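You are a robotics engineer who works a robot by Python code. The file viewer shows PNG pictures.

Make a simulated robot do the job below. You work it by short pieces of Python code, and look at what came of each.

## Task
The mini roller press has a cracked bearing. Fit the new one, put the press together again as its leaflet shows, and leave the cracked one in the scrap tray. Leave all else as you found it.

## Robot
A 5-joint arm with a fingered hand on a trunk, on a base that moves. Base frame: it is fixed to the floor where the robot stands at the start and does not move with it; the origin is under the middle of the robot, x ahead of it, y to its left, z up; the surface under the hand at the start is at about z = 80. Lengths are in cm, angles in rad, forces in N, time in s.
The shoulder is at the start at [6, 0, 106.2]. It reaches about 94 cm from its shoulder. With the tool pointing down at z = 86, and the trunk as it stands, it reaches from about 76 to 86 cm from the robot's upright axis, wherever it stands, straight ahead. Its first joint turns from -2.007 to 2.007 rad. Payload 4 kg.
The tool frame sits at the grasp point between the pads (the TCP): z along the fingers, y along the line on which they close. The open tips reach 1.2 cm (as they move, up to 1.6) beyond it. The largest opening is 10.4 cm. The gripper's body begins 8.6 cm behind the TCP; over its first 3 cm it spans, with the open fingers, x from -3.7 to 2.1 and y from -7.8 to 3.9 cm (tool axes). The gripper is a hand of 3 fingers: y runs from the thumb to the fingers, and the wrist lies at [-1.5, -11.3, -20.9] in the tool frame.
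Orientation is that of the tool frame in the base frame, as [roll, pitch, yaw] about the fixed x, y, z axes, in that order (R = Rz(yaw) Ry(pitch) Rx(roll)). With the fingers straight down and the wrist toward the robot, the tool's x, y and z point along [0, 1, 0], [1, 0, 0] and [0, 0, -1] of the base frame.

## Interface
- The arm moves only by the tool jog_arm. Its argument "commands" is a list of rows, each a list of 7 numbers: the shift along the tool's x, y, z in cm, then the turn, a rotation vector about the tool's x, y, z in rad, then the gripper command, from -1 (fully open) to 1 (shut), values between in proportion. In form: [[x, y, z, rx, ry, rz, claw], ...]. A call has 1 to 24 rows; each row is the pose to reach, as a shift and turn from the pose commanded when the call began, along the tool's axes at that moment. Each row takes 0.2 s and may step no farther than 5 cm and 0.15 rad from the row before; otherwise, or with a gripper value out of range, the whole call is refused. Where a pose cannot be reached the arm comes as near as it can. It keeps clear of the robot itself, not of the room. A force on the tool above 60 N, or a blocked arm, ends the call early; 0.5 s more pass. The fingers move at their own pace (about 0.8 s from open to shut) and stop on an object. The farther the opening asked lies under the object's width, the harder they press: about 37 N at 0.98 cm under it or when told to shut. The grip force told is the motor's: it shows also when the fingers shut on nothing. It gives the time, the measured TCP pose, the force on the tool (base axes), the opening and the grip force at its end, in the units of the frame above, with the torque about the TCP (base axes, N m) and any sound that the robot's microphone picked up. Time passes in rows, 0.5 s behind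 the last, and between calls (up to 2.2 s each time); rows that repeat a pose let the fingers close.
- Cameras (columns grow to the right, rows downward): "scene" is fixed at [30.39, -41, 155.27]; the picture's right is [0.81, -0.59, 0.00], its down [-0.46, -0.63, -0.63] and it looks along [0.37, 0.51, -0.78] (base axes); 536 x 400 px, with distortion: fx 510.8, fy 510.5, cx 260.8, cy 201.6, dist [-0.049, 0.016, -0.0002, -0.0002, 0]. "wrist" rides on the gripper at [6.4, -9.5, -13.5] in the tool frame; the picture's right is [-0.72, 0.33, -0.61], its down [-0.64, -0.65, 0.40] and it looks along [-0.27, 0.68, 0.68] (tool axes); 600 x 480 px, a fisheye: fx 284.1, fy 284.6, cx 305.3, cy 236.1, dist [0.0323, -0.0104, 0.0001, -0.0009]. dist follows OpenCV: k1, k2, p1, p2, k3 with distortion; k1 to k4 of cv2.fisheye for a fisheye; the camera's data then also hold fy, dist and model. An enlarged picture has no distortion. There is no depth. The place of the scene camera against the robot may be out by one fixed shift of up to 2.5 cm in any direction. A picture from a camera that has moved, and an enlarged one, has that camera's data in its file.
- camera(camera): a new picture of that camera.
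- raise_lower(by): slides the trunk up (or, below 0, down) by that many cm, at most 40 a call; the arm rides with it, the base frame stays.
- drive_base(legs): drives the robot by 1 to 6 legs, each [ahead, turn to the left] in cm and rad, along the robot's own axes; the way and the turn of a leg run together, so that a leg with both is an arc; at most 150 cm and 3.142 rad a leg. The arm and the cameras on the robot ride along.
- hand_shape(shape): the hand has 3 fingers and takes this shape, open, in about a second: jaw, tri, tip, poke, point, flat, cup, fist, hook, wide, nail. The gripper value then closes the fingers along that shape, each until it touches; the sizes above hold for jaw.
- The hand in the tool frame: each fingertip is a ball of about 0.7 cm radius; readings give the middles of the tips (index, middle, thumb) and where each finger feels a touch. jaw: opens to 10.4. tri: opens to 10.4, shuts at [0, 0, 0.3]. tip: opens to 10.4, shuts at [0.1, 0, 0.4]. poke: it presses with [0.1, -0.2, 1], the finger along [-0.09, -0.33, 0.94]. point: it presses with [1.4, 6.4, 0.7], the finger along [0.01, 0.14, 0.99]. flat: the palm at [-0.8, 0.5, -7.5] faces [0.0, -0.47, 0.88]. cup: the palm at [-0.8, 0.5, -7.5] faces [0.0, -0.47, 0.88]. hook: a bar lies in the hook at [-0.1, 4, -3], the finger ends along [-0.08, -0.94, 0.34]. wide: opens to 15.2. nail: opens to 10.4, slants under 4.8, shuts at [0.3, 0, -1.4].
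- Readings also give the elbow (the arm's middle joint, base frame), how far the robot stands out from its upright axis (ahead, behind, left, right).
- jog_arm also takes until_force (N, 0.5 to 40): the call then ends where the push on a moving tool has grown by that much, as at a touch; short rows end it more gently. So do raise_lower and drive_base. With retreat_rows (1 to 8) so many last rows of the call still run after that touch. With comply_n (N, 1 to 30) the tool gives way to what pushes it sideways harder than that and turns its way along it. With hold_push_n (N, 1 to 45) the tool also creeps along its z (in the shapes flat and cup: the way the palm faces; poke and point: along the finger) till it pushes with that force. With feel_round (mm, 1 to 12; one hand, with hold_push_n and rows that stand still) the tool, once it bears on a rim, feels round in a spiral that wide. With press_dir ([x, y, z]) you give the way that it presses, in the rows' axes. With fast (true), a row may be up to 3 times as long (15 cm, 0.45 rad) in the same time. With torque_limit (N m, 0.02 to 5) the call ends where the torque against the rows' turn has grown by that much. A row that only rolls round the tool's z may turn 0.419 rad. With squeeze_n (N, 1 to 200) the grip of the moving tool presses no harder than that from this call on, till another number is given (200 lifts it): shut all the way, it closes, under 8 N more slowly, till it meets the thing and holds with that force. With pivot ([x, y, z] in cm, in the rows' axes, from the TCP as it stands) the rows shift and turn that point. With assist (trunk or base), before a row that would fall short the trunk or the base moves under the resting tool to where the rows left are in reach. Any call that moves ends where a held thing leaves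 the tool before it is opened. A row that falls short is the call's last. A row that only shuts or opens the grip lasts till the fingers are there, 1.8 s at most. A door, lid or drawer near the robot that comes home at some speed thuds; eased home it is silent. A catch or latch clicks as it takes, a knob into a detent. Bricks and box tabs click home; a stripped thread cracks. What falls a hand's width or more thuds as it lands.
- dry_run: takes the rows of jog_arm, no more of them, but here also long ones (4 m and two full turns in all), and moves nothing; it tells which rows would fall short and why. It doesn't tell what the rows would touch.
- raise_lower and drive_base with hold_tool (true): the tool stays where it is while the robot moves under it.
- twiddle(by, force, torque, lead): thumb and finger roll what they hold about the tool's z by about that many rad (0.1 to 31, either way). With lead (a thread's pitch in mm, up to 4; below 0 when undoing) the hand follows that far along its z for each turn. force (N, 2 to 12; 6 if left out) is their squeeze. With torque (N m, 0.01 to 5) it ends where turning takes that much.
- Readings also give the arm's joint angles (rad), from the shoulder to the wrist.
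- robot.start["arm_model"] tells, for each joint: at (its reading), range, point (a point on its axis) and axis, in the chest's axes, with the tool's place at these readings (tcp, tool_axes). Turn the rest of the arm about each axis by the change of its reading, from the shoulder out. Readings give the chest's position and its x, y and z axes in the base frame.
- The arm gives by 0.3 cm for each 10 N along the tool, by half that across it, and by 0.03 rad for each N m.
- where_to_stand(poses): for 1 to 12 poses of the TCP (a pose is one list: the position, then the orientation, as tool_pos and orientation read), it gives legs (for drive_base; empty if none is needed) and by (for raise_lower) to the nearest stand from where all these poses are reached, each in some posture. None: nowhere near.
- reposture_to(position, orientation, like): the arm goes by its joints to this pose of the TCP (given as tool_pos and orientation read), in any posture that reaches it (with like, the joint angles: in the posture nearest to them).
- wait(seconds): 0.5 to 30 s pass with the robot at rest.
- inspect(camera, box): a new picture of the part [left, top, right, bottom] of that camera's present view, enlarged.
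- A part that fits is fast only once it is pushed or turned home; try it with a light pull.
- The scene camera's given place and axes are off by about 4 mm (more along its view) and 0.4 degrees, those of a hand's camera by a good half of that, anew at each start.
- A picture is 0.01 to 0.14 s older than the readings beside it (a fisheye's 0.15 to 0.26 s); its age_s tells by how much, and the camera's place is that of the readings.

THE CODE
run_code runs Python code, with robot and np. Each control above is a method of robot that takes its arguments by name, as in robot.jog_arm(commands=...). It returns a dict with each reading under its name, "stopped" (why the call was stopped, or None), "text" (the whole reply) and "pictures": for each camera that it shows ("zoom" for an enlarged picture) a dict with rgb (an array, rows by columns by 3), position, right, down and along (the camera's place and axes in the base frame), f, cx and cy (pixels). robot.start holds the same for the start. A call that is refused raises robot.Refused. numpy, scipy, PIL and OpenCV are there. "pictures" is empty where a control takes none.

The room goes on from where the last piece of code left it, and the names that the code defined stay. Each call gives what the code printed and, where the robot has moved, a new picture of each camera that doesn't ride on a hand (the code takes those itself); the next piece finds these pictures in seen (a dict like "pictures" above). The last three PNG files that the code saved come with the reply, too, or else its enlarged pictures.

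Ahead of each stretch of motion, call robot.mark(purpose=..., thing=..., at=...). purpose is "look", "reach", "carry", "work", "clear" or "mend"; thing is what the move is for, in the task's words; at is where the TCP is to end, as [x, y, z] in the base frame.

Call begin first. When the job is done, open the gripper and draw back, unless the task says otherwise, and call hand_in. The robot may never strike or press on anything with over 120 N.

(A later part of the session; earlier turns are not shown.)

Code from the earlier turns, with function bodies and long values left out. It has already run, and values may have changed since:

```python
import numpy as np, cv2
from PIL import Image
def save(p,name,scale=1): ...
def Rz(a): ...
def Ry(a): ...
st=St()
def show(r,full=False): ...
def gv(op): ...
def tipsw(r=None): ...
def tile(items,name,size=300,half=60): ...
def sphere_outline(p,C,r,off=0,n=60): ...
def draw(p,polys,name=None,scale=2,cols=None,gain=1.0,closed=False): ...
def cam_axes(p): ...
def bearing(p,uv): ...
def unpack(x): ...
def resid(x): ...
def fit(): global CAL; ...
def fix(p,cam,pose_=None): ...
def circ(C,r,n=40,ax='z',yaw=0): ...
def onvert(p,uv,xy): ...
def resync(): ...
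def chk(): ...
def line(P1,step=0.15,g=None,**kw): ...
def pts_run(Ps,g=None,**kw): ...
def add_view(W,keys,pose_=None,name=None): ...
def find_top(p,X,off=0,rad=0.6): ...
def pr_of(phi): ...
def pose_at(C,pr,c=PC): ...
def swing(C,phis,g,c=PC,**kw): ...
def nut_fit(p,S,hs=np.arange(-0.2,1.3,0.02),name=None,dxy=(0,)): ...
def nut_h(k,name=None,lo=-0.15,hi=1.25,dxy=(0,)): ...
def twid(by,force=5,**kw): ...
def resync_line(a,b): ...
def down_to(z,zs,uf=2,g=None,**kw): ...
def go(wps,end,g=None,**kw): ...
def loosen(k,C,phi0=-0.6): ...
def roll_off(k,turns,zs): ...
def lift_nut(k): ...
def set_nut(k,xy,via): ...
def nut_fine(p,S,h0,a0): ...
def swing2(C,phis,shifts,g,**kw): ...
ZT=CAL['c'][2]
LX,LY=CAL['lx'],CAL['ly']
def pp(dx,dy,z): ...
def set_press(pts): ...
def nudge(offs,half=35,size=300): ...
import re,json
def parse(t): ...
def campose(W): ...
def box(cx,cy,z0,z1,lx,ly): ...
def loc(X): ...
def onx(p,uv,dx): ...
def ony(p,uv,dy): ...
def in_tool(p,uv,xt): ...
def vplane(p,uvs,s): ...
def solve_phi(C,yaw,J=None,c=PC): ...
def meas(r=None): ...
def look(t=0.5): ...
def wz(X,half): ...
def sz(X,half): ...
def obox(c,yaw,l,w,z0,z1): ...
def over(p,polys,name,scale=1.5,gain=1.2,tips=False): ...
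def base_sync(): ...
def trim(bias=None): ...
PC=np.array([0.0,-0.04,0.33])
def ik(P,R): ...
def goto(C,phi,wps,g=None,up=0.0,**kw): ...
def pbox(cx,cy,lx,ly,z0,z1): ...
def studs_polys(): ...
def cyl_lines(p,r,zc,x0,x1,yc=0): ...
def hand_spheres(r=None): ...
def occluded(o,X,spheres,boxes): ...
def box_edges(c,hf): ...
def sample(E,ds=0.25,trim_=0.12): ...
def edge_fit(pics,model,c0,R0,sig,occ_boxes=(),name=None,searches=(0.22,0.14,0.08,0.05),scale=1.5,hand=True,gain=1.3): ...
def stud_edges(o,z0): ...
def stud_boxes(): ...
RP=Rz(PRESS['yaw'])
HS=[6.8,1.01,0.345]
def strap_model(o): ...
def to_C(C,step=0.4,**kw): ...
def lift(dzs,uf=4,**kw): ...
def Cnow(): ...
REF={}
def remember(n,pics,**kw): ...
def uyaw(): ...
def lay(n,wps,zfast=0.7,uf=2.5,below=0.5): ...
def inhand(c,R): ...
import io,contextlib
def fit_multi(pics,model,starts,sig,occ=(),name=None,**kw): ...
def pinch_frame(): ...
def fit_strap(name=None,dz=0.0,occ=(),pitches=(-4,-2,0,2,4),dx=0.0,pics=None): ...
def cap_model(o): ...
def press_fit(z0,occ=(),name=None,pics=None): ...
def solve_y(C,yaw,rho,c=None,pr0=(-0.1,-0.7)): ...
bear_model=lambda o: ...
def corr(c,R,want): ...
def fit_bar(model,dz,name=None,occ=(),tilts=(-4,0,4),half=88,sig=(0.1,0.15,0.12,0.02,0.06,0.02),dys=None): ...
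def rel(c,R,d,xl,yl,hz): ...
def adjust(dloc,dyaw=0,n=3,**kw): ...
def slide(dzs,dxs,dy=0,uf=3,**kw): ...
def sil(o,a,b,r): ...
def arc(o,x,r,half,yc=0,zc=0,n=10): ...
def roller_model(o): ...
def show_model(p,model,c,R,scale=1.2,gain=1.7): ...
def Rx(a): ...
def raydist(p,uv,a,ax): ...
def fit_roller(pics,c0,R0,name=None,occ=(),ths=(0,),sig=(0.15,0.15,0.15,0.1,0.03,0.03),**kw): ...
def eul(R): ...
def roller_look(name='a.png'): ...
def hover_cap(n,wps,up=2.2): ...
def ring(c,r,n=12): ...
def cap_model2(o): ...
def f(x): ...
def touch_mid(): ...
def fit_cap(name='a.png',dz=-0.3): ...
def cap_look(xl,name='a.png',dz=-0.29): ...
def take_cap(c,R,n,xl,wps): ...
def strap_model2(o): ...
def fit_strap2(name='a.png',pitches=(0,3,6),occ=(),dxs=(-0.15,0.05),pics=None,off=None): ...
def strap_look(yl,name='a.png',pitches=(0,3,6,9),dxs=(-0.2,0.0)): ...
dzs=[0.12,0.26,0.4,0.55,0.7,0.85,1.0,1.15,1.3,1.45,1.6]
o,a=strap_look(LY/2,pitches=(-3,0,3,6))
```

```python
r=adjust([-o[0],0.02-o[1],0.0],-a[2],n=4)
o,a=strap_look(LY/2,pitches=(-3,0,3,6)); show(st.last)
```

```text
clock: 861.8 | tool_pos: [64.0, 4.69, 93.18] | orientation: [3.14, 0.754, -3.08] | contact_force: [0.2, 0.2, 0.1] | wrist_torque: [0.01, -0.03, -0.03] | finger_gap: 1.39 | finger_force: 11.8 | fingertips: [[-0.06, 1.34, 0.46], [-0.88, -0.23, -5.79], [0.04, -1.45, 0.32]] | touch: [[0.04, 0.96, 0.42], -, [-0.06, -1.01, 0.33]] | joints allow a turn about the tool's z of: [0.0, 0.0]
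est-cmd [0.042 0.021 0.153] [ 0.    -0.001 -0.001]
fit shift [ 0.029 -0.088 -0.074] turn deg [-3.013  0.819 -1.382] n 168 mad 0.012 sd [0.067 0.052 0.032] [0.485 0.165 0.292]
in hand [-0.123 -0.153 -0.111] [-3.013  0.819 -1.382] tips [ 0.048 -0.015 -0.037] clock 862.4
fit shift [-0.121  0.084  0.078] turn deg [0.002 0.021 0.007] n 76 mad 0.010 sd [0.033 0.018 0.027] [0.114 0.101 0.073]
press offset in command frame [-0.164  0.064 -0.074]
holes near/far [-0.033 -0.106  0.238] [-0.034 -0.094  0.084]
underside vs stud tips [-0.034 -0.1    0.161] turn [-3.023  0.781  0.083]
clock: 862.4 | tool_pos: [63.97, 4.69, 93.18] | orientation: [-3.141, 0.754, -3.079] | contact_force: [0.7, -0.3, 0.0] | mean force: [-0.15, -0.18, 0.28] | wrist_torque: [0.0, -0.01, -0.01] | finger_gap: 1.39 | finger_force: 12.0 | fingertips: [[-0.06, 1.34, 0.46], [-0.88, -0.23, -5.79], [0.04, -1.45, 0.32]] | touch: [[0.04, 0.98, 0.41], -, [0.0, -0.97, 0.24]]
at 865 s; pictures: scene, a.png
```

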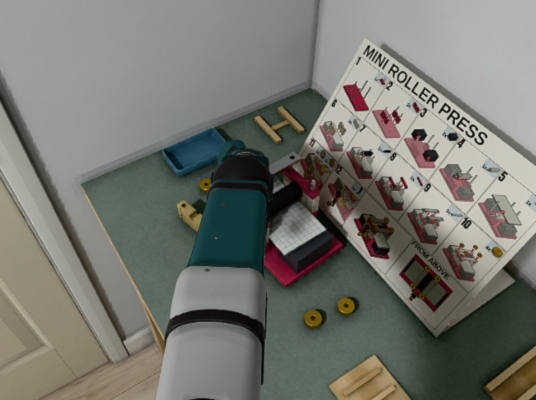

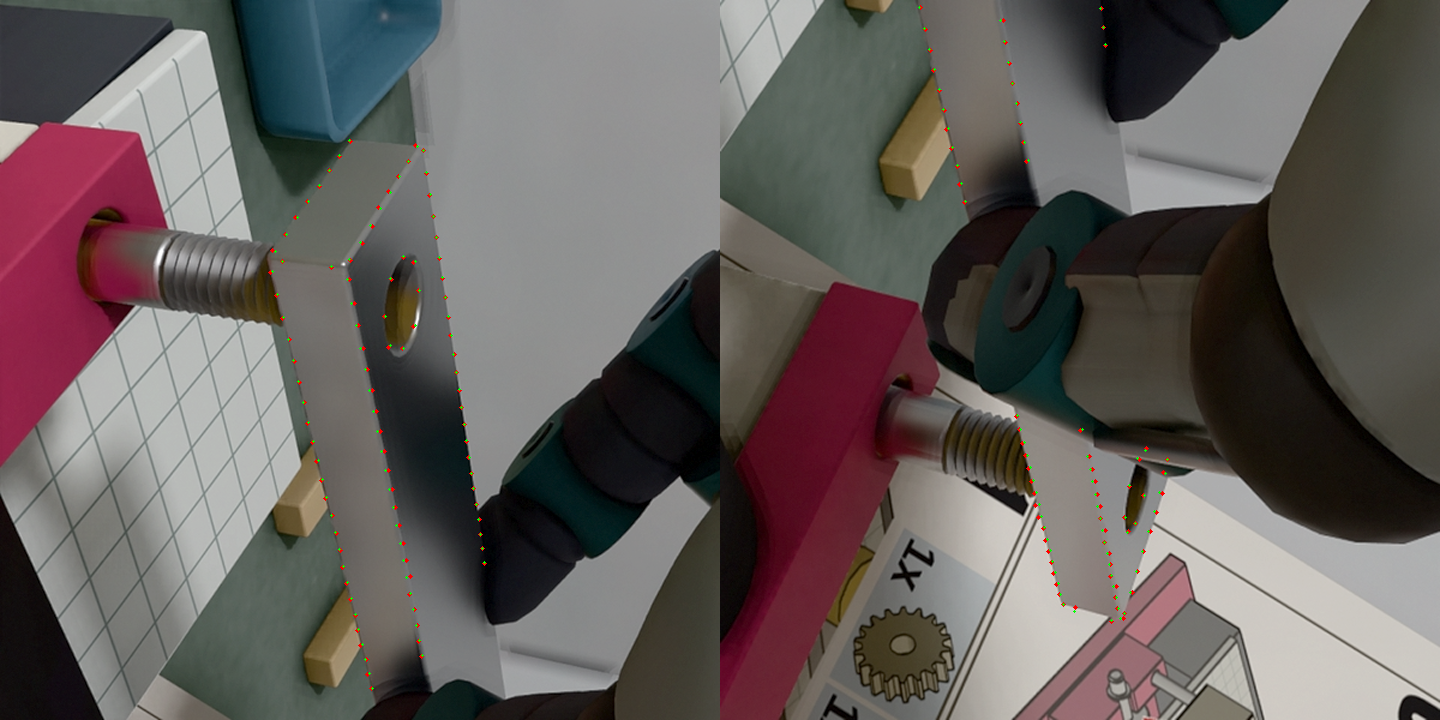

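```python
d=st.d
ims=[]
for s_,hf in ((-1,42),(1,28)):
    X=pp(s_*LX/2,LY/2,92.3)+d; p=wz(X,hf)
    L=[]
    for z in (90.0,92.23,92.23+0.69+0.1): L.append(circ(pp(s_*LX/2,LY/2,z)+d,0.4 if z<92.5 else 0.49))
    L+=[np.array([pp(s_*LX/2,LY/2,90)+d,pp(s_*LX/2,LY/2,93.5)+d])]
    L+=[l+d for l in pbox(0,LY/2,13.6,2.02,92.33,93.02)]
    ims.append(over(p,L,None,1.3,1.4))
Image.fromarray(np.hstack(ims)).save('a.png')
print({k:(type(v)) for k,v in REF['strapR'].items()}, REF['strapR']['P'], len(REF['strapR']['pics']))
```

```text
{'pics': <class 'list'>, 'PW': <class 'tuple'>, 'P': <class 'numpy.ndarray'>, 'R': <class 'numpy.ndarray'>, 'last': <class 'dict'>, 'c': <class 'numpy.ndarray'>, 'Rr': <class 'numpy.ndarray'>, 'cS': <class 'numpy.ndarray'>} [64.257 -1.23  93.191] 2
at 868 s; pictures: a.png
```

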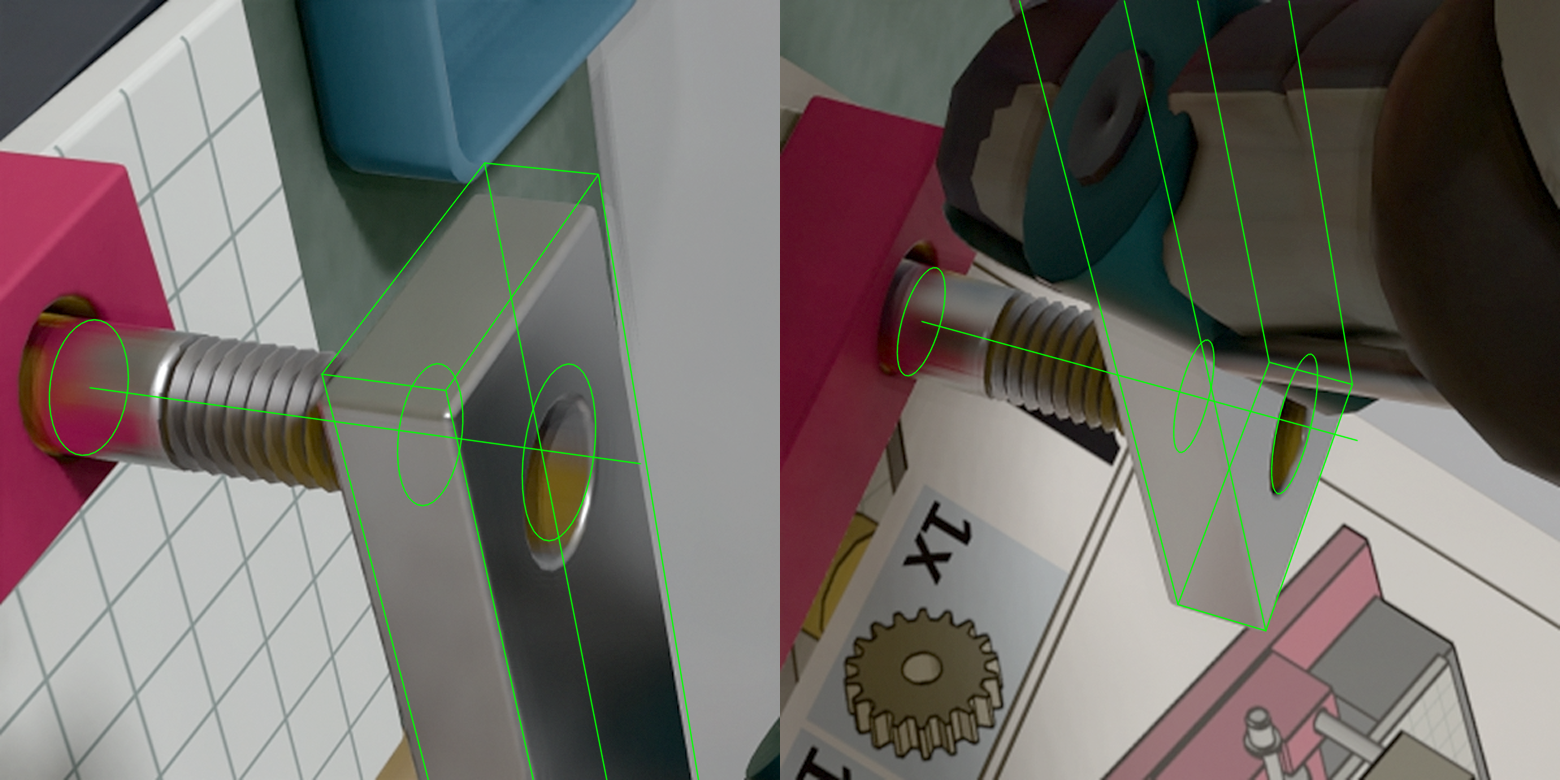

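```python
W=look(0); Cc,F=pinch_frame(); print(touch_mid())
pics=[wz(Cc+F@[-4.7,0,0],66),wz(Cc+F@[3,0,0],50)]
d,_=press_fit(90.1,occ=[(Cc,F,np.array(HS)),(pp(-8.1,0,88.2),RP,np.array([1.3,2.1,2.1]))])
HS0=list(HS)
for sl,sw in ((1.0,1.0),(1.01,1.01),(1.02,1.02),(1.03,1.03),(1.02,1.0),(1.0,1.03)):
    HS=[HS0[0]*sl,HS0[1]*sw,HS0[2]*sw]
    c,R=fit_multi(pics,strap_model2,[(Cc+F@[dx,0.0,-0.12],F@Rz(np.radians(-1.4))) for dx in (0,0.2)],[0.2,0.15,0.15,0.05,0.03,0.03],stud_boxes(),searches=(0.3,0.2,0.12,0.07,0.05))
    print('  ',sl,sw,inhand(c,R)[0],*[RP.T@(c+R@[s_*LX/2,0,-HS[2]]-(pp(s_*LX/2,LY/2,ZT)+d)) for s_ in (-1,1)])
HS=HS0
```

```text
est-cmd [0.055 0.011 0.154] [ 0.    -0.001 -0.002]
[0.02  0.005 0.325]
fit shift [-0.123  0.093  0.058] turn deg [0.002 0.022 0.021] n 77 mad 0.011 sd [0.032 0.018 0.027] [0.114 0.101 0.073]
press offset in command frame [-0.178  0.084 -0.096]
fit shift [-0.065 -0.189 -0.051] turn deg [-2.113  0.392  0.767] n 160 mad 0.012 sd [0.081 0.068 0.041] [0.554 0.193 0.331]
   1.0 1.0 [-0.07  -0.187 -0.171] [ 0.037 -0.226  0.162] [ 0.036 -0.068  0.082]
fit shift [-0.007 -0.161 -0.067] turn deg [-2.355  0.48   0.871] n 158 mad 0.010 sd [0.081 0.069 0.041] [0.543 0.192 0.334]
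   1.01 1.01 [-0.011 -0.161 -0.187] [ 0.095 -0.21   0.152] [ 0.093 -0.032  0.054]
fit shift [ 0.059 -0.127 -0.088] turn deg [-2.618  0.595  1.048] n 160 mad 0.009 sd [0.082 0.068 0.041] [0.542 0.19  0.33 ]
   1.02 1.02 [ 0.056 -0.128 -0.208] [ 0.161 -0.195  0.139] [0.158 0.018 0.017]
fit shift [-0.029 -0.081 -0.119] turn deg [-2.874  0.626  1.047] n 159 mad 0.010 sd [0.082 0.069 0.041] [0.538 0.188 0.329]
   1.03 1.03 [ 0.169 -0.08  -0.239] [ 0.273 -0.146  0.107] [ 0.27   0.066 -0.021]
fit shift [-0.001 -0.19  -0.052] turn deg [-2.179  0.678  1.144] n 163 mad 0.011 sd [0.082 0.07  0.041] [0.565 0.193 0.336]
   1.02 1.0 [-0.006 -0.19  -0.172] [ 0.101 -0.265  0.19 ] [ 0.098 -0.033  0.052]
fit shift [-0.    -0.114 -0.095] turn deg [-2.907  0.255  0.52 ] n 161 mad 0.008 sd [0.081 0.068 0.04 ] [0.527 0.191 0.33 ]
   1.0 1.03 [-0.003 -0.114 -0.215] [ 0.103 -0.132  0.094] [ 0.102 -0.022  0.041]
at 870 s; pictures: 822_zoom.png, 823_zoom.png, 824_zoom.png
```

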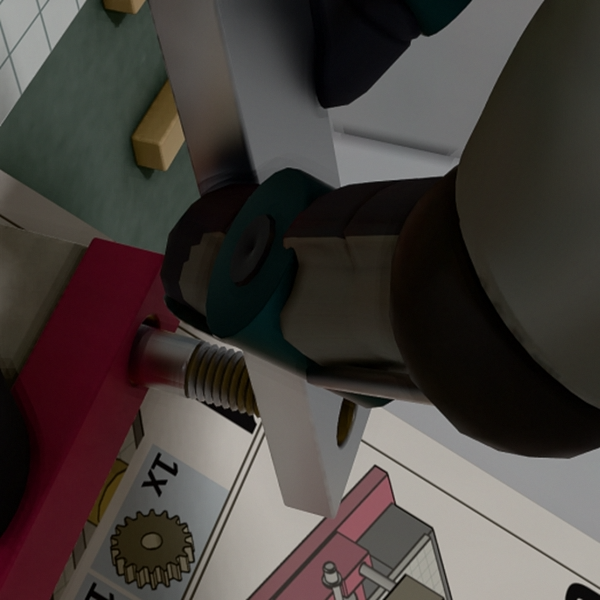

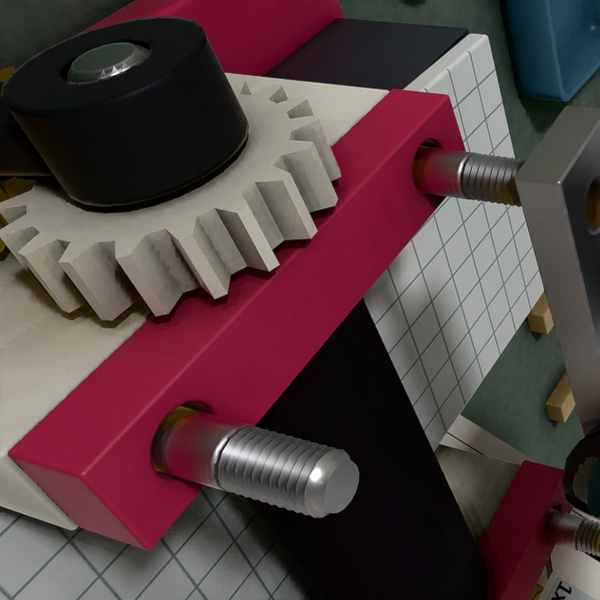

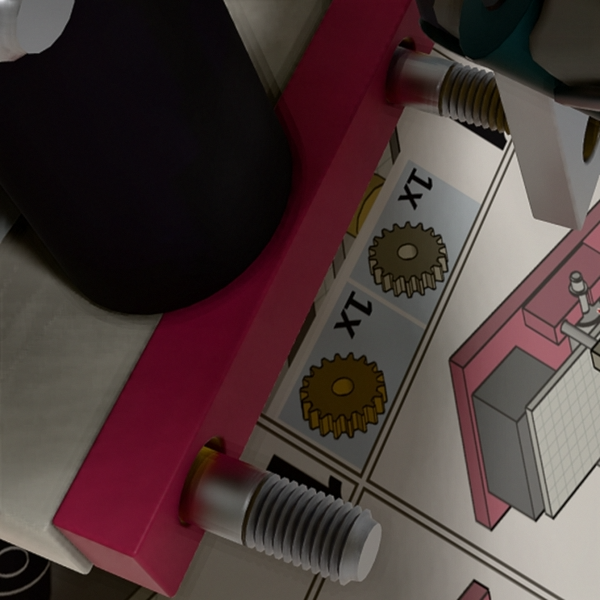

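```python
out=[]
for L_ in (6.8,6.87,6.94):
  for W_ in (1.03,1.07,1.11):
    for T_ in (0.345,0.36,0.38):
        HS=[L_,W_,T_]; buf=io.StringIO()
        with contextlib.redirect_stdout(buf): c,R=edge_fit(pics,strap_model2,Cc+F@[0.1,-0.05,-0.22],F@Rz(np.radians(-0.9))@Rx(-0.04),[0.25,0.2,0.15,0.05,0.03,0.03],stud_boxes(),searches=(0.25,0.15,0.1,0.07,0.05))
        t=buf.getvalue(); n=int(re.search(r' n (\d+)',t).group(1)); mad=float(re.search(r'mad ([\d.]+)',t).group(1))
        print(HS,n,mad,inhand(c,R)[0],inhand(c,R)[1][0].round(1),*[RP.T@(c+R@[s_*LX/2,0,-HS[2]]-(pp(s_*LX/2,LY/2,ZT)+d)) for s_ in (-1,1)])
HS=HS0; save(pics[0],'a.png',1.3)
```

```text
[6.8, 1.03, 0.345] 161 0.01 [-0.086 -0.19  -0.167] -2.8 [ 0.021 -0.234  0.17 ] [ 0.019 -0.075  0.082]
[6.8, 1.03, 0.36] 162 0.01 [ 0.043 -0.09  -0.233] -2.7 [ 0.148 -0.105  0.068] [0.148 0.001 0.021]
[6.8, 1.03, 0.38] 159 0.007 [ 0.185  0.047 -0.317] -2.5 [ 0.288  0.061 -0.06 ] [ 0.288  0.118 -0.057]
[6.8, 1.07, 0.345] 160 0.009 [-0.043 -0.144 -0.19 ] -3.6 [ 0.063 -0.166  0.131] [ 0.063 -0.06   0.076]
[6.8, 1.07, 0.36] 154 0.008 [ 0.063 -0.055 -0.249] -3.7 [ 0.168 -0.052  0.04 ] [0.168 0.008 0.02 ]
[6.8, 1.07, 0.38] 158 0.009 [ 0.255  0.125 -0.358] -3.2 [ 0.357  0.152 -0.113] [ 0.357  0.177 -0.086]
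[6.8, 1.11, 0.345] 158 0.01 [ 0.005 -0.103 -0.211] -4.4 [ 0.111 -0.105  0.096] [ 0.111 -0.046  0.07 ]
[6.8, 1.11, 0.36] 153 0.011 [ 0.103 -0.019 -0.266] -4.5 [0.208 0.002 0.008] [0.208 0.017 0.019]
[6.8, 1.11, 0.38] 156 0.012 [ 0.25   0.154 -0.367] -4.0 [ 0.351  0.179 -0.123] [ 0.351  0.198 -0.093]
[6.87, 1.03, 0.345] 164 0.01 [-0.047 -0.192 -0.169] -2.8 [ 0.06  -0.256  0.183] [ 0.057 -0.057  0.066]
[6.87, 1.03, 0.36] 162 0.008 [ 0.086 -0.08  -0.24 ] -2.7 [ 0.19  -0.114  0.075] [0.189 0.033 0.001]
[6.87, 1.03, 0.38] 163 0.009 [ 0.255  0.072 -0.333] -2.3 [ 0.357  0.069 -0.062] [ 0.356  0.165 -0.088]
[6.87, 1.07, 0.345] 164 0.01 [-0.006 -0.152 -0.189] -3.8 [ 0.1   -0.198  0.149] [ 0.099 -0.043  0.061]
[6.87, 1.07, 0.36] 156 0.008 [ 0.109 -0.052 -0.253] -3.7 [ 0.213 -0.071  0.051] [0.213 0.035 0.001]
[6.87, 1.07, 0.38] 162 0.011 [ 0.305  0.134 -0.365] -3.1 [ 0.405  0.143 -0.104] [ 0.405  0.209 -0.109]
[6.87, 1.11, 0.345] 156 0.01 [ 0.046 -0.111 -0.208] -4.6 [ 0.151 -0.131  0.111] [ 0.151 -0.034  0.061]
[6.87, 1.11, 0.36] 156 0.011 [ 0.154 -0.022 -0.269] -4.5 [ 0.258 -0.012  0.017] [0.258 0.027 0.004]
[6.87, 1.11, 0.38] 156 0.011 [ 0.313  0.161 -0.377] -4.1 [ 0.413  0.176 -0.124] [ 0.413  0.215 -0.112]
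[6.94, 1.03, 0.345] 159 0.01 [ 0.007 -0.182 -0.177] -2.9 [ 0.113 -0.259  0.185] [ 0.11  -0.031  0.047]
[6.94, 1.03, 0.36] 158 0.008 [ 0.12  -0.08  -0.241] -2.7 [ 0.224 -0.128  0.086] [ 0.222  0.049 -0.013]
[6.94, 1.03, 0.38] 164 0.008 [ 0.303  0.081 -0.341] -2.4 [ 0.404  0.053 -0.052] [ 0.403  0.201 -0.115]
[6.94, 1.07, 0.345] 157 0.01 [ 0.044 -0.14  -0.197] -3.8 [ 0.15  -0.205  0.154] [ 0.147 -0.01   0.039]
[6.94, 1.07, 0.36] 159 0.009 [ 0.156 -0.046 -0.258] -3.7 [ 0.26  -0.082  0.058] [ 0.259  0.061 -0.018]
[6.94, 1.07, 0.38] 157 0.011 [ 0.325  0.129 -0.362] -3.1 [ 0.425  0.109 -0.082] [ 0.424  0.232 -0.124]
[6.94, 1.11, 0.345] 158 0.01 [ 0.101 -0.099 -0.218] -4.6 [ 0.206 -0.132  0.112] [ 0.205 -0.007  0.04 ]
[6.94, 1.11, 0.36] 150 0.01 [ 0.184 -0.025 -0.268] -4.6 [ 0.287 -0.042  0.036] [ 0.287  0.052 -0.014]
[6.94, 1.11, 0.38] 150 0.011 [ 0.343  0.141 -0.365] -4.2 [ 0.444  0.141 -0.102] [ 0.443  0.21  -0.111]
at 870 s; pictures: a.png
```

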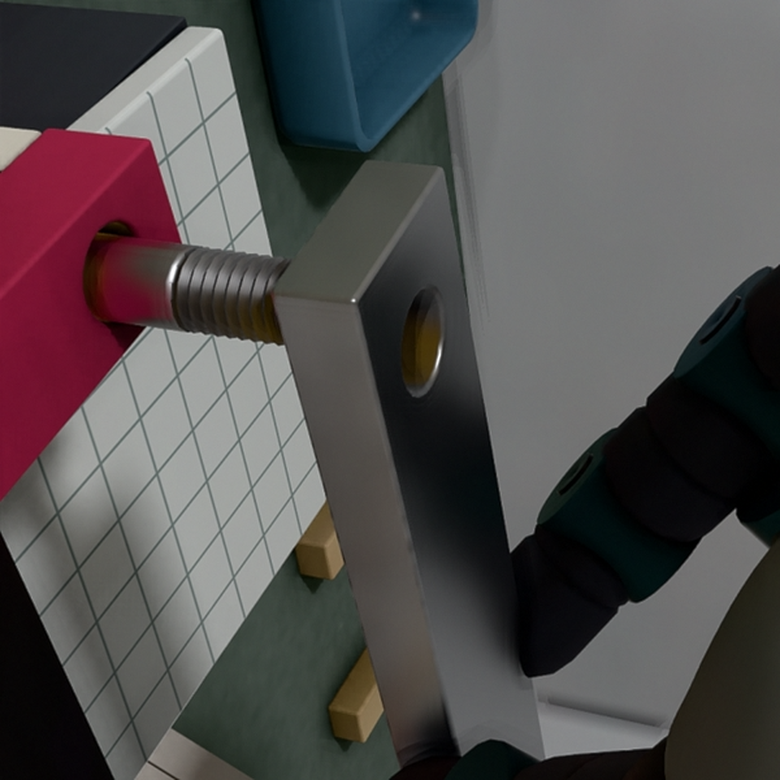

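```python
HS=[6.83,1.04,0.372]
def fit_strap2(name='a.png',pitches=(0,3,6),occ=(),dxs=(0.0,0.2),pics=None,off=None):
    Cc,F=pinch_frame(); mid=np.array([0,0.02,-0.28]) if off is None else np.array(off)
    pics=pics or [wz(Cc+F@[-4.7,0,0],66),wz(Cc+F@[3,0,0],50)]
    c,R=fit_multi(pics,strap_model2,[(Cc+F@(mid+[dx,0,0]),F@Ry(np.radians(a))@Rx(-0.04)) for a in pitches for dx in dxs],[0.2,0.06,0.15,0.05,0.03,0.025],occ,name=name,scale=1.2,searches=(0.3,0.2,0.12,0.07,0.05))
    print('in hand',*inhand(c,R),'clock',st.last['clock']); return c,R
r=adjust([-0.24,-0.02,-0.05],-0.4,n=3)
o,a=strap_look(LY/2,pitches=(-2,1,4),dxs=(0,0.2)); show(st.last)
```

```text
clock: 873.9 | tool_pos: [63.83, 4.53, 92.9] | orientation: [-3.141, 0.737, -3.085] | contact_force: [0.6, -1.8, -1.1] | wrist_torque: [-0.03, -0.02, 0.01] | finger_gap: 1.37 | finger_force: 12.1 | fingertips: [[-0.06, 1.34, 0.46], [-0.88, -0.23, -5.79], [0.16, -1.59, 0.32]] | touch: [[-0.01, 0.92, 0.41], -, [0.14, -1.14, 0.34]] | joints allow a turn about the tool's z of: [0.0, 0.0]
est-cmd [ 0.08  -0.057  0.069] [-0.003 -0.     0.001]
fit shift [ 0.15  -0.003 -0.066] turn deg [ 0.765 -0.016 -0.862] n 159 mad 0.008 sd [0.058 0.045 0.027] [0.506 0.153 0.257]
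in hand [ 0.149  0.014 -0.348] [-1.534  0.967 -0.849] clock 874.5
fit shift [-0.096  0.013  0.026] turn deg [0.    0.026 0.022] n 71 mad 0.010 sd [0.035 0.018 0.028] [0.114 0.1   0.076]
press offset in command frame [-0.174  0.073 -0.043]
holes near/far [ 0.003  0.02  -0.092] [ 0.001  0.085 -0.279]
underside vs stud tips [ 0.002  0.053 -0.186] turn [-1.544  0.951  0.346]
clock: 874.5 | tool_pos: [63.83, 4.54, 92.92] | orientation: [-3.139, 0.737, -3.083] | contact_force: [0.0, -3.4, -1.5] | mean force: [0.27, -2.29, -1.9] | wrist_torque: [-0.02, 0.0, 0.01] | finger_gap: 1.37 | finger_force: 11.8 | fingertips: [[-0.06, 1.34, 0.46], [-0.88, -0.23, -5.79], [0.16, -1.59, 0.32]] | touch: [[0.01, 0.94, 0.43], -, [0.11, -1.1, 0.23]]
at 877 s; pictures: scene, a.png
```

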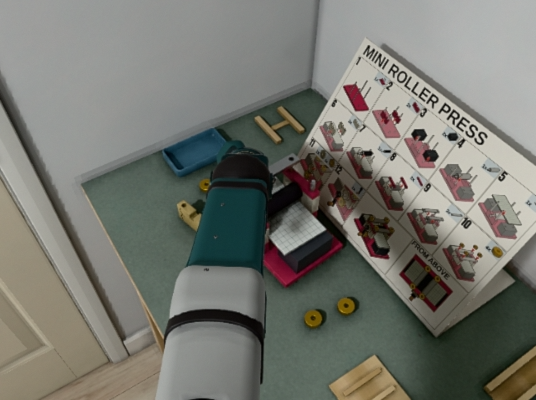

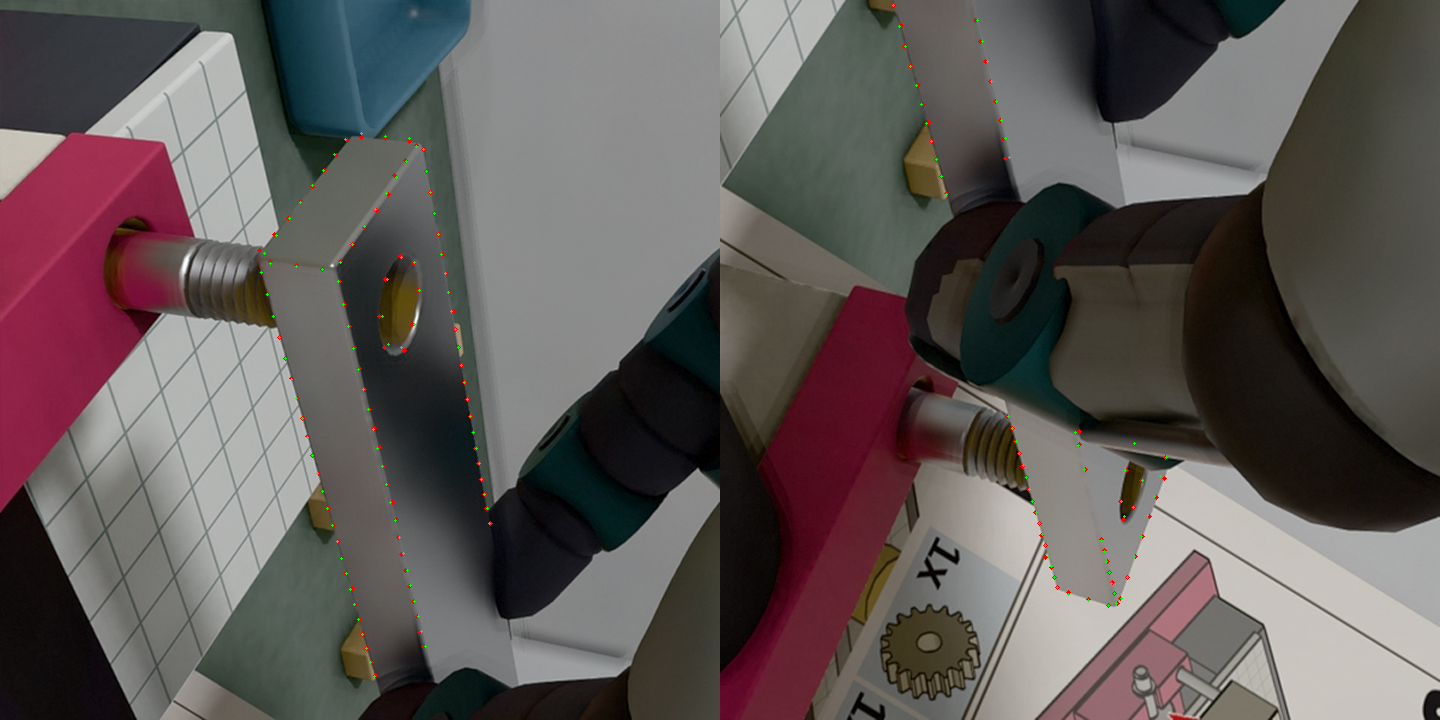

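```python
dzs=[0.15,0.35,0.6,0.85,1.1,1.35,1.6,1.85,2.05,2.2,2.35,2.47]
r=slide(dzs,[0.0]*len(dzs),dy=-0.06,uf=6)
o,a=strap_look(LY/2,pitches=(-2,1,4),dxs=(0,0.2)); show(st.last)
```

```text
clock: 882.1 | tool_pos: [63.9, 4.5, 91.35] | orientation: [-3.139, 0.737, -3.085] | contact_force: [0.1, 0.2, -1.5] | wrist_torque: [-0.03, -0.01, -0.04] | finger_gap: 1.57 | finger_force: 11.9 | fingertips: [[0.02, 1.39, 0.32], [-0.88, -0.23, -5.79], [0.16, -1.59, 0.32]] | touch: [[-0.04, 0.94, 0.29], -, [-0.04, -1.15, 0.25]] | joints allow a turn about the tool's z of: [0.0, 0.0] | stopped in row 10: the force on the tool changed by as much as was asked; the commanded pose now lies on the row's line, as far along as the tool got
went down 1.5698144790385413
est-cmd [ 0.143 -0.065  0.119] [-0.003 -0.    -0.001]
fit shift [ 0.155  0.003 -0.004] turn deg [ 0.553  0.464 -1.02 ] n 148 mad 0.008 sd [0.06  0.046 0.027] [0.561 0.182 0.306]
in hand [ 0.155  0.022 -0.287] [-1.748  1.444 -1.014] clock 882.8
fit shift [-0.063 -0.015  0.041] turn deg [0.008 0.016 0.004] n 74 mad 0.010 sd [0.041 0.02  0.021] [0.105 0.091 0.077]
press offset in command frame [-0.203  0.056 -0.078]
holes near/far [ 0.035  0.011 -1.518] [ 0.032  0.021 -1.799]
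underside vs stud tips [ 0.034  0.016 -1.658] turn [-1.761  1.427  0.075]
clock: 882.8 | tool_pos: [63.9, 4.49, 91.4] | orientation: [-3.139, 0.737, -3.085] | contact_force: [-0.3, -1.3, -1.9] | mean force: [-0.23, -0.07, -1.56] | wrist_torque: [0.0, 0.02, -0.01] | finger_gap: 1.57 | finger_force: 11.9 | fingertips: [[0.02, 1.39, 0.32], [-0.88, -0.23, -5.79], [0.16, -1.59, 0.32]] | touch: [[-0.05, 1.05, 0.33], -, [-0.04, -1.03, 0.33]]
at 886 s; pictures: scene, a.png
```

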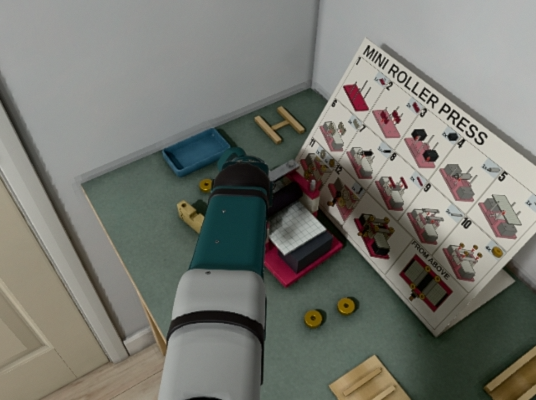

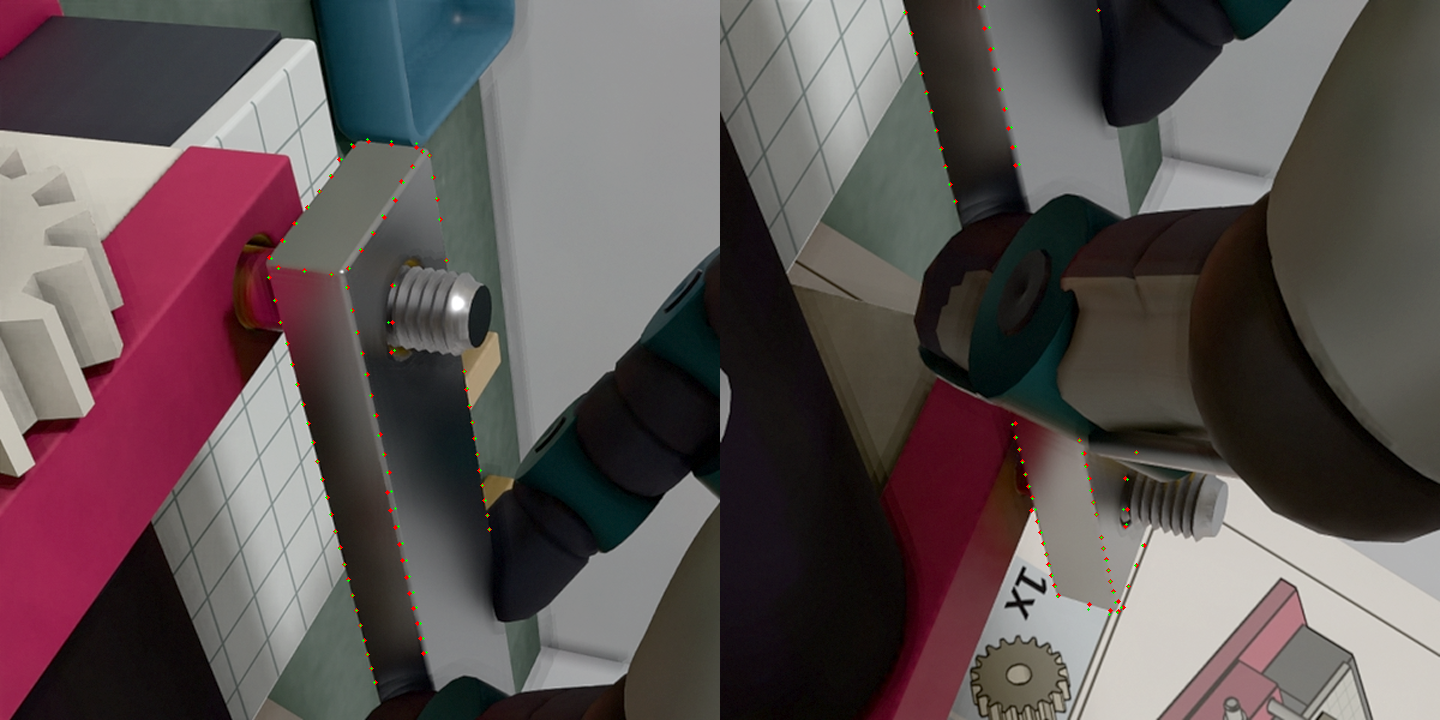

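```python
dzs=[0.12,0.25,0.38,0.5,0.62,0.74,0.86,0.96]
r=slide(dzs,[-0.03]*len(dzs),dy=0.02,uf=6.5)
o,a=strap_look(LY/2,pitches=(-2,1,4),dxs=(0,0.2)); show(st.last)
```

```text
clock: 889.7 | tool_pos: [63.88, 4.47, 90.81] | orientation: [3.14, 0.739, -3.088] | contact_force: [0.3, -1.4, 2.2] | wrist_torque: [0.01, 0.0, -0.03] | finger_gap: 1.58 | finger_force: 12.1 | fingertips: [[0.02, 1.47, 0.4], [-0.88, -0.23, -5.79], [0.01, -1.42, 0.33]] | touch: [[0.07, 0.95, 0.48], -, [-0.07, -0.99, 0.28]] | joints allow a turn about the tool's z of: [0.0, 0.0]
went down 0.9599999999999937
est-cmd [ 0.134 -0.044  0.373] [ 0.001 -0.001 -0.   ]
fit shift [0.061 0.033 0.083] turn deg [ 1.22   1.668 -1.357] n 139 mad 0.012 sd [0.057 0.047 0.03 ] [0.559 0.239 0.361]
in hand [ 0.258  0.056 -0.196] [-1.047 -0.359 -1.408] clock 890.3
fit shift [-0.031  0.049  0.071] turn deg [0.023 0.017 0.032] n 96 mad 0.012 sd [0.033 0.018 0.017] [0.105 0.088 0.071]
press offset in command frame [-0.164  0.099 -0.302]
holes near/far [ 0.079  0.063 -2.34 ] [ 0.078  0.007 -2.267]
underside vs stud tips [ 0.078  0.035 -2.304] turn [-1.043 -0.37  -0.288]
clock: 890.3 | tool_pos: [63.87, 4.47, 90.8] | orientation: [3.14, 0.739, -3.088] | contact_force: [0.3, -0.7, 2.7] | mean force: [0.0, -1.32, 2.74] | wrist_torque: [0.04, -0.01, 0.01] | finger_gap: 1.56 | finger_force: 11.9 | fingertips: [[0.02, 1.47, 0.4], [-0.88, -0.23, -5.79], [0.01, -1.42, 0.33]] | touch: [[-0.07, 0.95, 0.41], -, [-0.04, -0.97, 0.25]]
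at 893 s; pictures: scene, a.png
```

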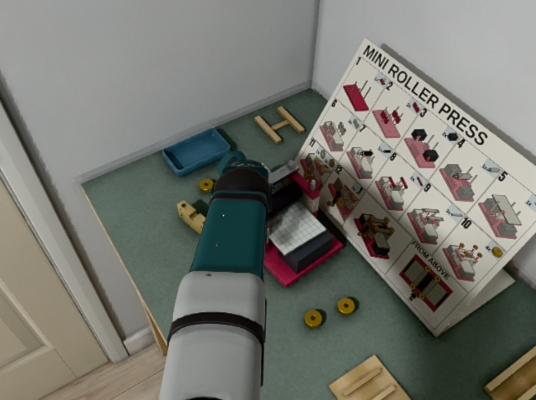

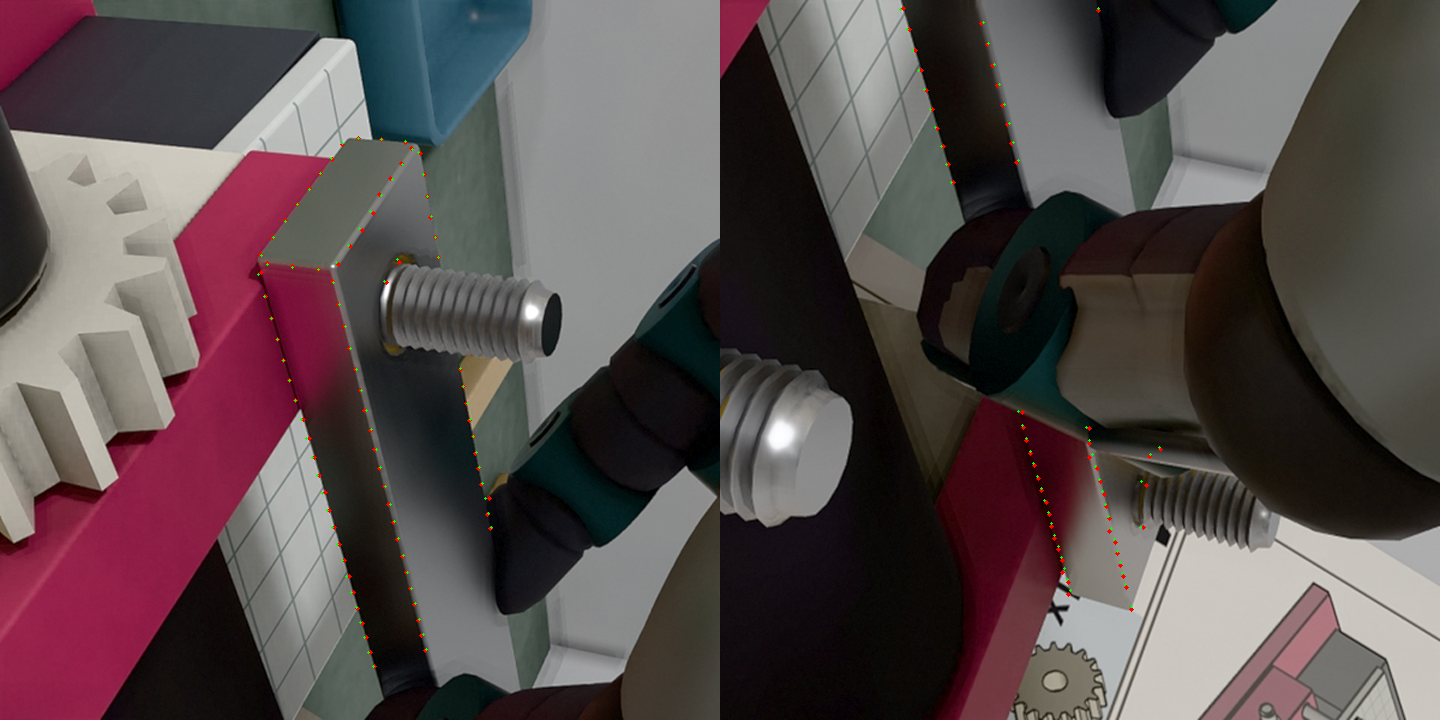

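```python
robot.mark(purpose='clear',thing='steel strap',at=list(st.P+[0,0,6]))
P=st.P.copy()
r=pts_run([P+[0,0,0.15],P+[0,0,0.3]],g=gv(2.8))
if r['finger_force']<1:
    r=pts_run([P+[0.05,0,dz] for dz in (0.8,1.8,3.2)],quiet=True)
    c0=np.array([48.12,1.09,80.45]); R0=Rz(np.radians(32.8))
    C=c0+R0@[-5.2,0,0]; C[2]=81.05; PH=np.radians(42)
    robot.mark(purpose='mend',thing='fallen steel strap',at=list(C))
    r=goto(C,PH,[P+[-0.5,0,6.5],[51,1,96],[44,-1.5,90]],g=gv(4.0),gfrom=0.25,up=2.0,blend=3,vmax=3.2)
    W=look()
    pics=[wz(c0+R0@[-4.5,0,0],75),wz(c0+R0@[3,0,0],55)]
    c,R=fit_multi(pics,strap_model2,[(c0+R0@[dx,dy,0],R0) for dx in (-0.2,0.2) for dy in (-0.2,0,0.2)],[0.3,0.3,0.1,0.003,0.003,0.03],name='a.png',scale=1.2,searches=(0.3,0.2,0.12,0.07,0.05))
    print(c,eul(R),np.degrees(uyaw()),inhand(c,R))
```

```text
clock: 894.1 | tool_pos: [63.89, 4.6, 90.76] | orientation: [-3.141, 0.737, -3.085] | contact_force: [-0.3, -0.3, 0.8] | wrist_torque: [0.0, -0.03, -0.01] | finger_gap: 2.77 | finger_force: 0.1 | fingertips: [[0.05, 2.08, 0.3], [-0.95, -0.29, -5.52], [-0.05, -2.27, 0.39]] | joints allow a turn about the tool's z of: [0.0, 0.0]
clock: 898.4 | tool_pos: [43.47, -1.91, 83.33] | orientation: [3.141, 0.745, -2.901] | contact_force: [-0.3, 0.3, -0.1] | wrist_torque: [-0.01, 0.0, 0.0] | finger_gap: 4.01 | finger_force: 0.0 | fingertips: [[0.01, 2.63, 0.43], [-0.95, -0.31, -4.62], [-0.02, -2.72, 0.3]] | joints allow a turn about the tool's z of: [0.0, 0.0]
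est-cmd [ 0.017 -0.062  0.084] [-0.001  0.002 -0.002]
fit shift [ 0.254  0.425 -0.23 ] turn deg [-0.031 -0.032 -0.102] n 225 mad 0.010 sd [0.074 0.024 0.039] [0.167 0.167 0.164]
[48.38   1.525 80.22 ] [32.698 -0.032 -0.031] 103.91047132643797 (array([ 5.272,  2.116, -2.913]), array([-0.025, -0.037, 18.874]))
at 899 s; pictures: scene, a.png
```

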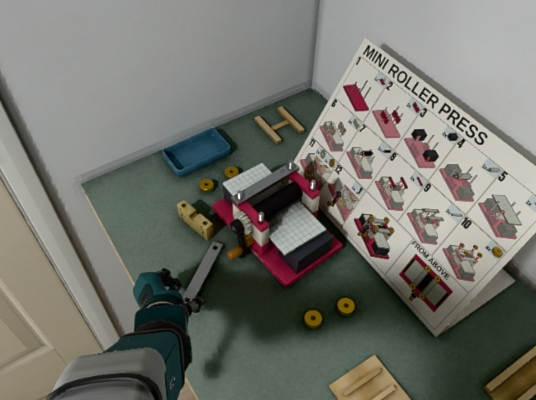

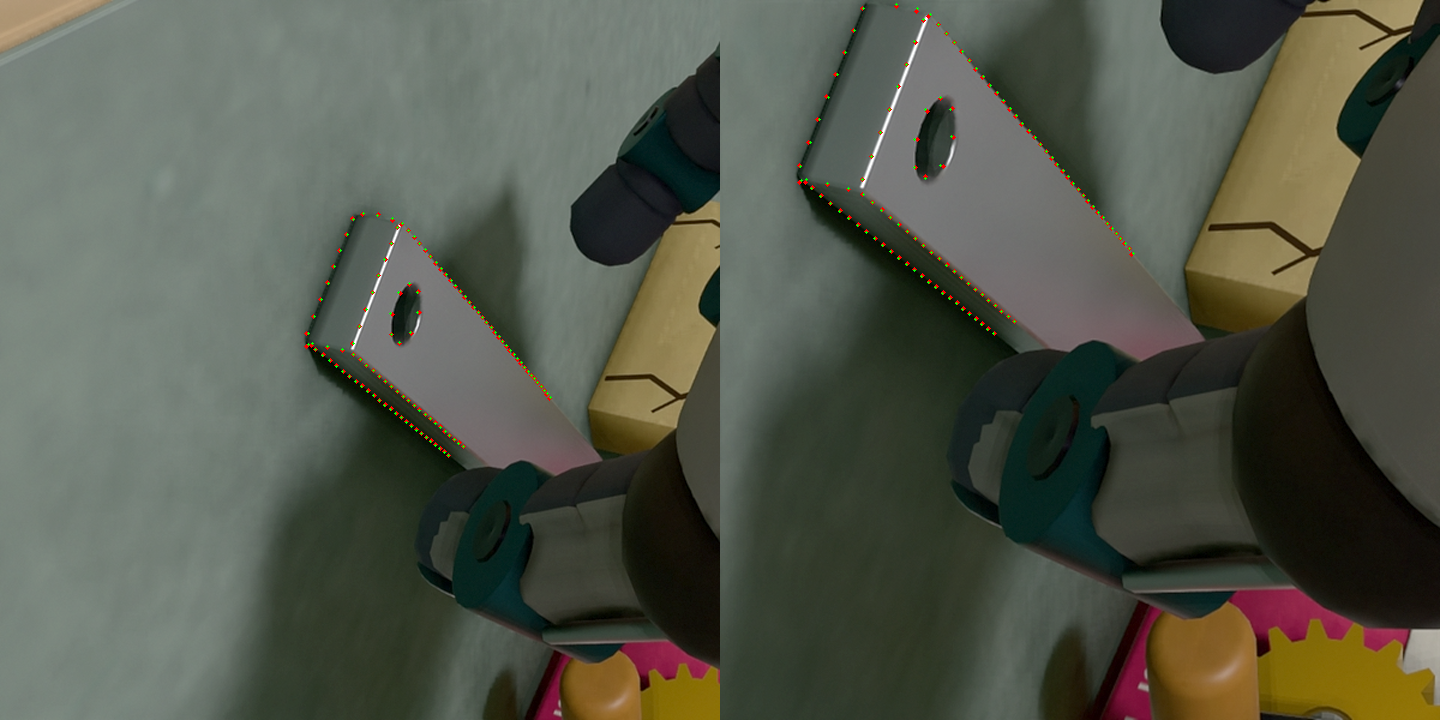

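```python
pics2=pics+[sz(c0,50)]
c,R=fit_multi(pics2,strap_model2,[(np.array([48.15,1.3,80.40])+R0@[dx,0,0],R0) for dx in (-0.15,0.15)],[0.3,0.3,0.06,0.003,0.003,0.03],name='a.png',scale=0.9,searches=(0.3,0.2,0.12,0.07,0.05))
print(c,eul(R),inhand(c,R))
```

```text
fit shift [ 0.098 -0.076  0.007] turn deg [-0.045  0.081 -0.555] n 327 mad 0.016 sd [0.03  0.012 0.026] [0.165 0.123 0.078]
[48.147  1.208 80.407] [32.245  0.08  -0.045] (array([ 4.971,  1.864, -2.727]), array([-0.058,  0.072, 18.421]))
at 899 s; pictures: a.png
```

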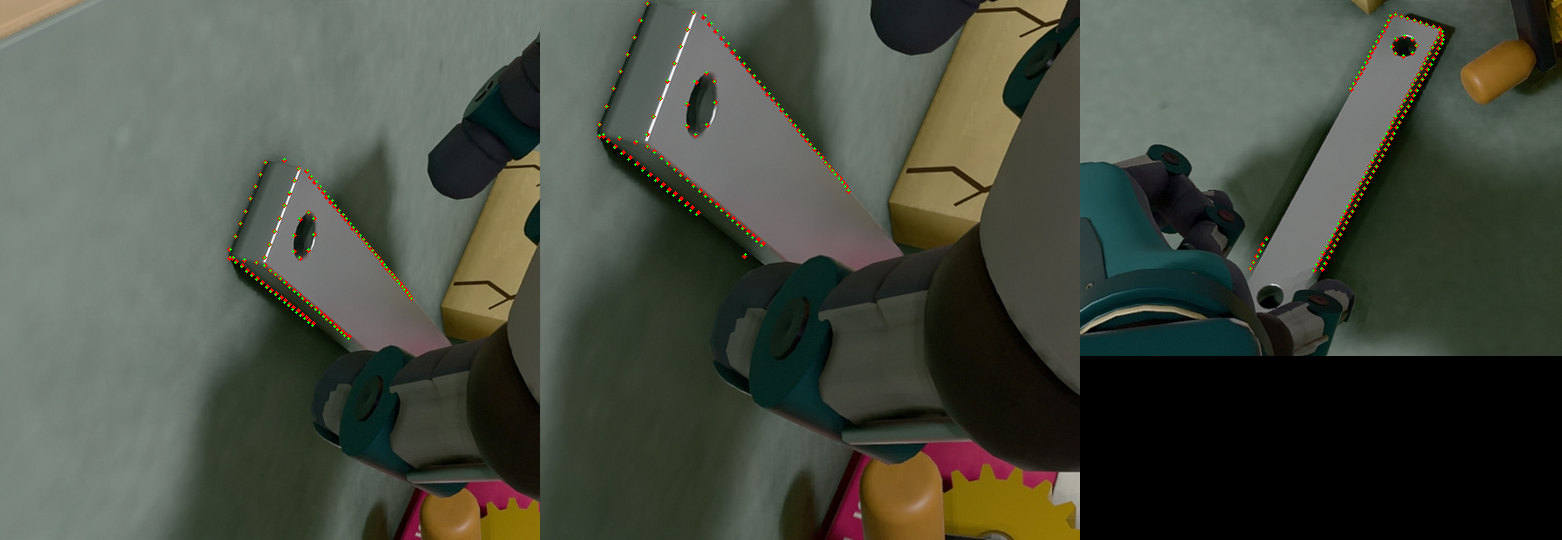

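```python
C=Cnow(); C[2]=80.9
r=to_C(C,step=0.4,until_force=2); print(Cnow())
if r['stopped']: line(st.P+[0,0,0.08],quiet=True)
P=st.P.copy(); dv=np.array([np.cos(np.radians(112)),np.sin(np.radians(112)),0])
r=pts_run([P+dv*t for t in (0.5,1.1,1.8,2.5,3.1,3.5,3.75)],until_force=6)
W=look(); 
def table_strap(c0,yaws,name='a.png'):
    pics=[wz(c0+Rz(np.radians(yaws[1]))@[-4.5,0,0],75),sz(c0,50)]
    c,R=fit_multi(pics,strap_model2,[(c0+Rz(np.radians(y))@[dx,dy,0],Rz(np.radians(y))) for y in yaws for dx in (-0.2,0.2) for dy in (-0.3,0,0.3)],[0.4,0.4,0.06,0.003,0.003,0.05],name=name,scale=1.2,searches=(0.4,0.3,0.2,0.12,0.07,0.05))
    print(c,eul(R),np.degrees(uyaw()),inhand(c,R)); return c,R
c,R=table_strap(np.array([47.75,2.4,80.41]),(12,15,18))
```

```text
clock: 900.5 | tool_pos: [43.63, -1.69, 81.27] | orientation: [3.141, 0.745, -2.901] | contact_force: [0.1, -0.9, -0.2] | wrist_torque: [0.0, 0.0, -0.01] | finger_gap: 4.01 | finger_force: 0.0 | fingertips: [[0.01, 2.63, 0.43], [-0.95, -0.31, -4.62], [-0.02, -2.72, 0.3]] | joints allow a turn about the tool's z of: [0.0, 0.0]
[43.749 -1.727 80.9  ]
clock: 902.5 | tool_pos: [42.25, 1.55, 81.22] | orientation: [3.141, 0.745, -2.856] | contact_force: [-0.2, -1.2, -0.2] | wrist_torque: [0.0, 0.02, -0.01] | finger_gap: 4.09 | finger_force: 0.1 | fingertips: [[0.01, 2.63, 0.43], [-0.95, -0.31, -4.62], [-0.02, -2.72, 0.3]] | touch: [-, -, [0.28, -2.05, 0.43]] | joints allow a turn about the tool's z of: [0.0, 0.0]
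est-cmd [ 0.135 -0.075  0.133] [ 0.001  0.001 -0.001]
fit shift [ 0.05  -0.009  0.092] turn deg [-0.117 -0.087  4.44 ] n 277 mad 0.022 sd [0.021 0.011 0.013] [0.164 0.083 0.1  ]
[47.517  2.631 80.502] [22.44  -0.083 -0.12 ] 106.33037322326291 (array([ 5.102, -0.501, -0.53 ]), array([-0.116, -0.089,  6.193]))
at 903 s; pictures: scene, a.png
```

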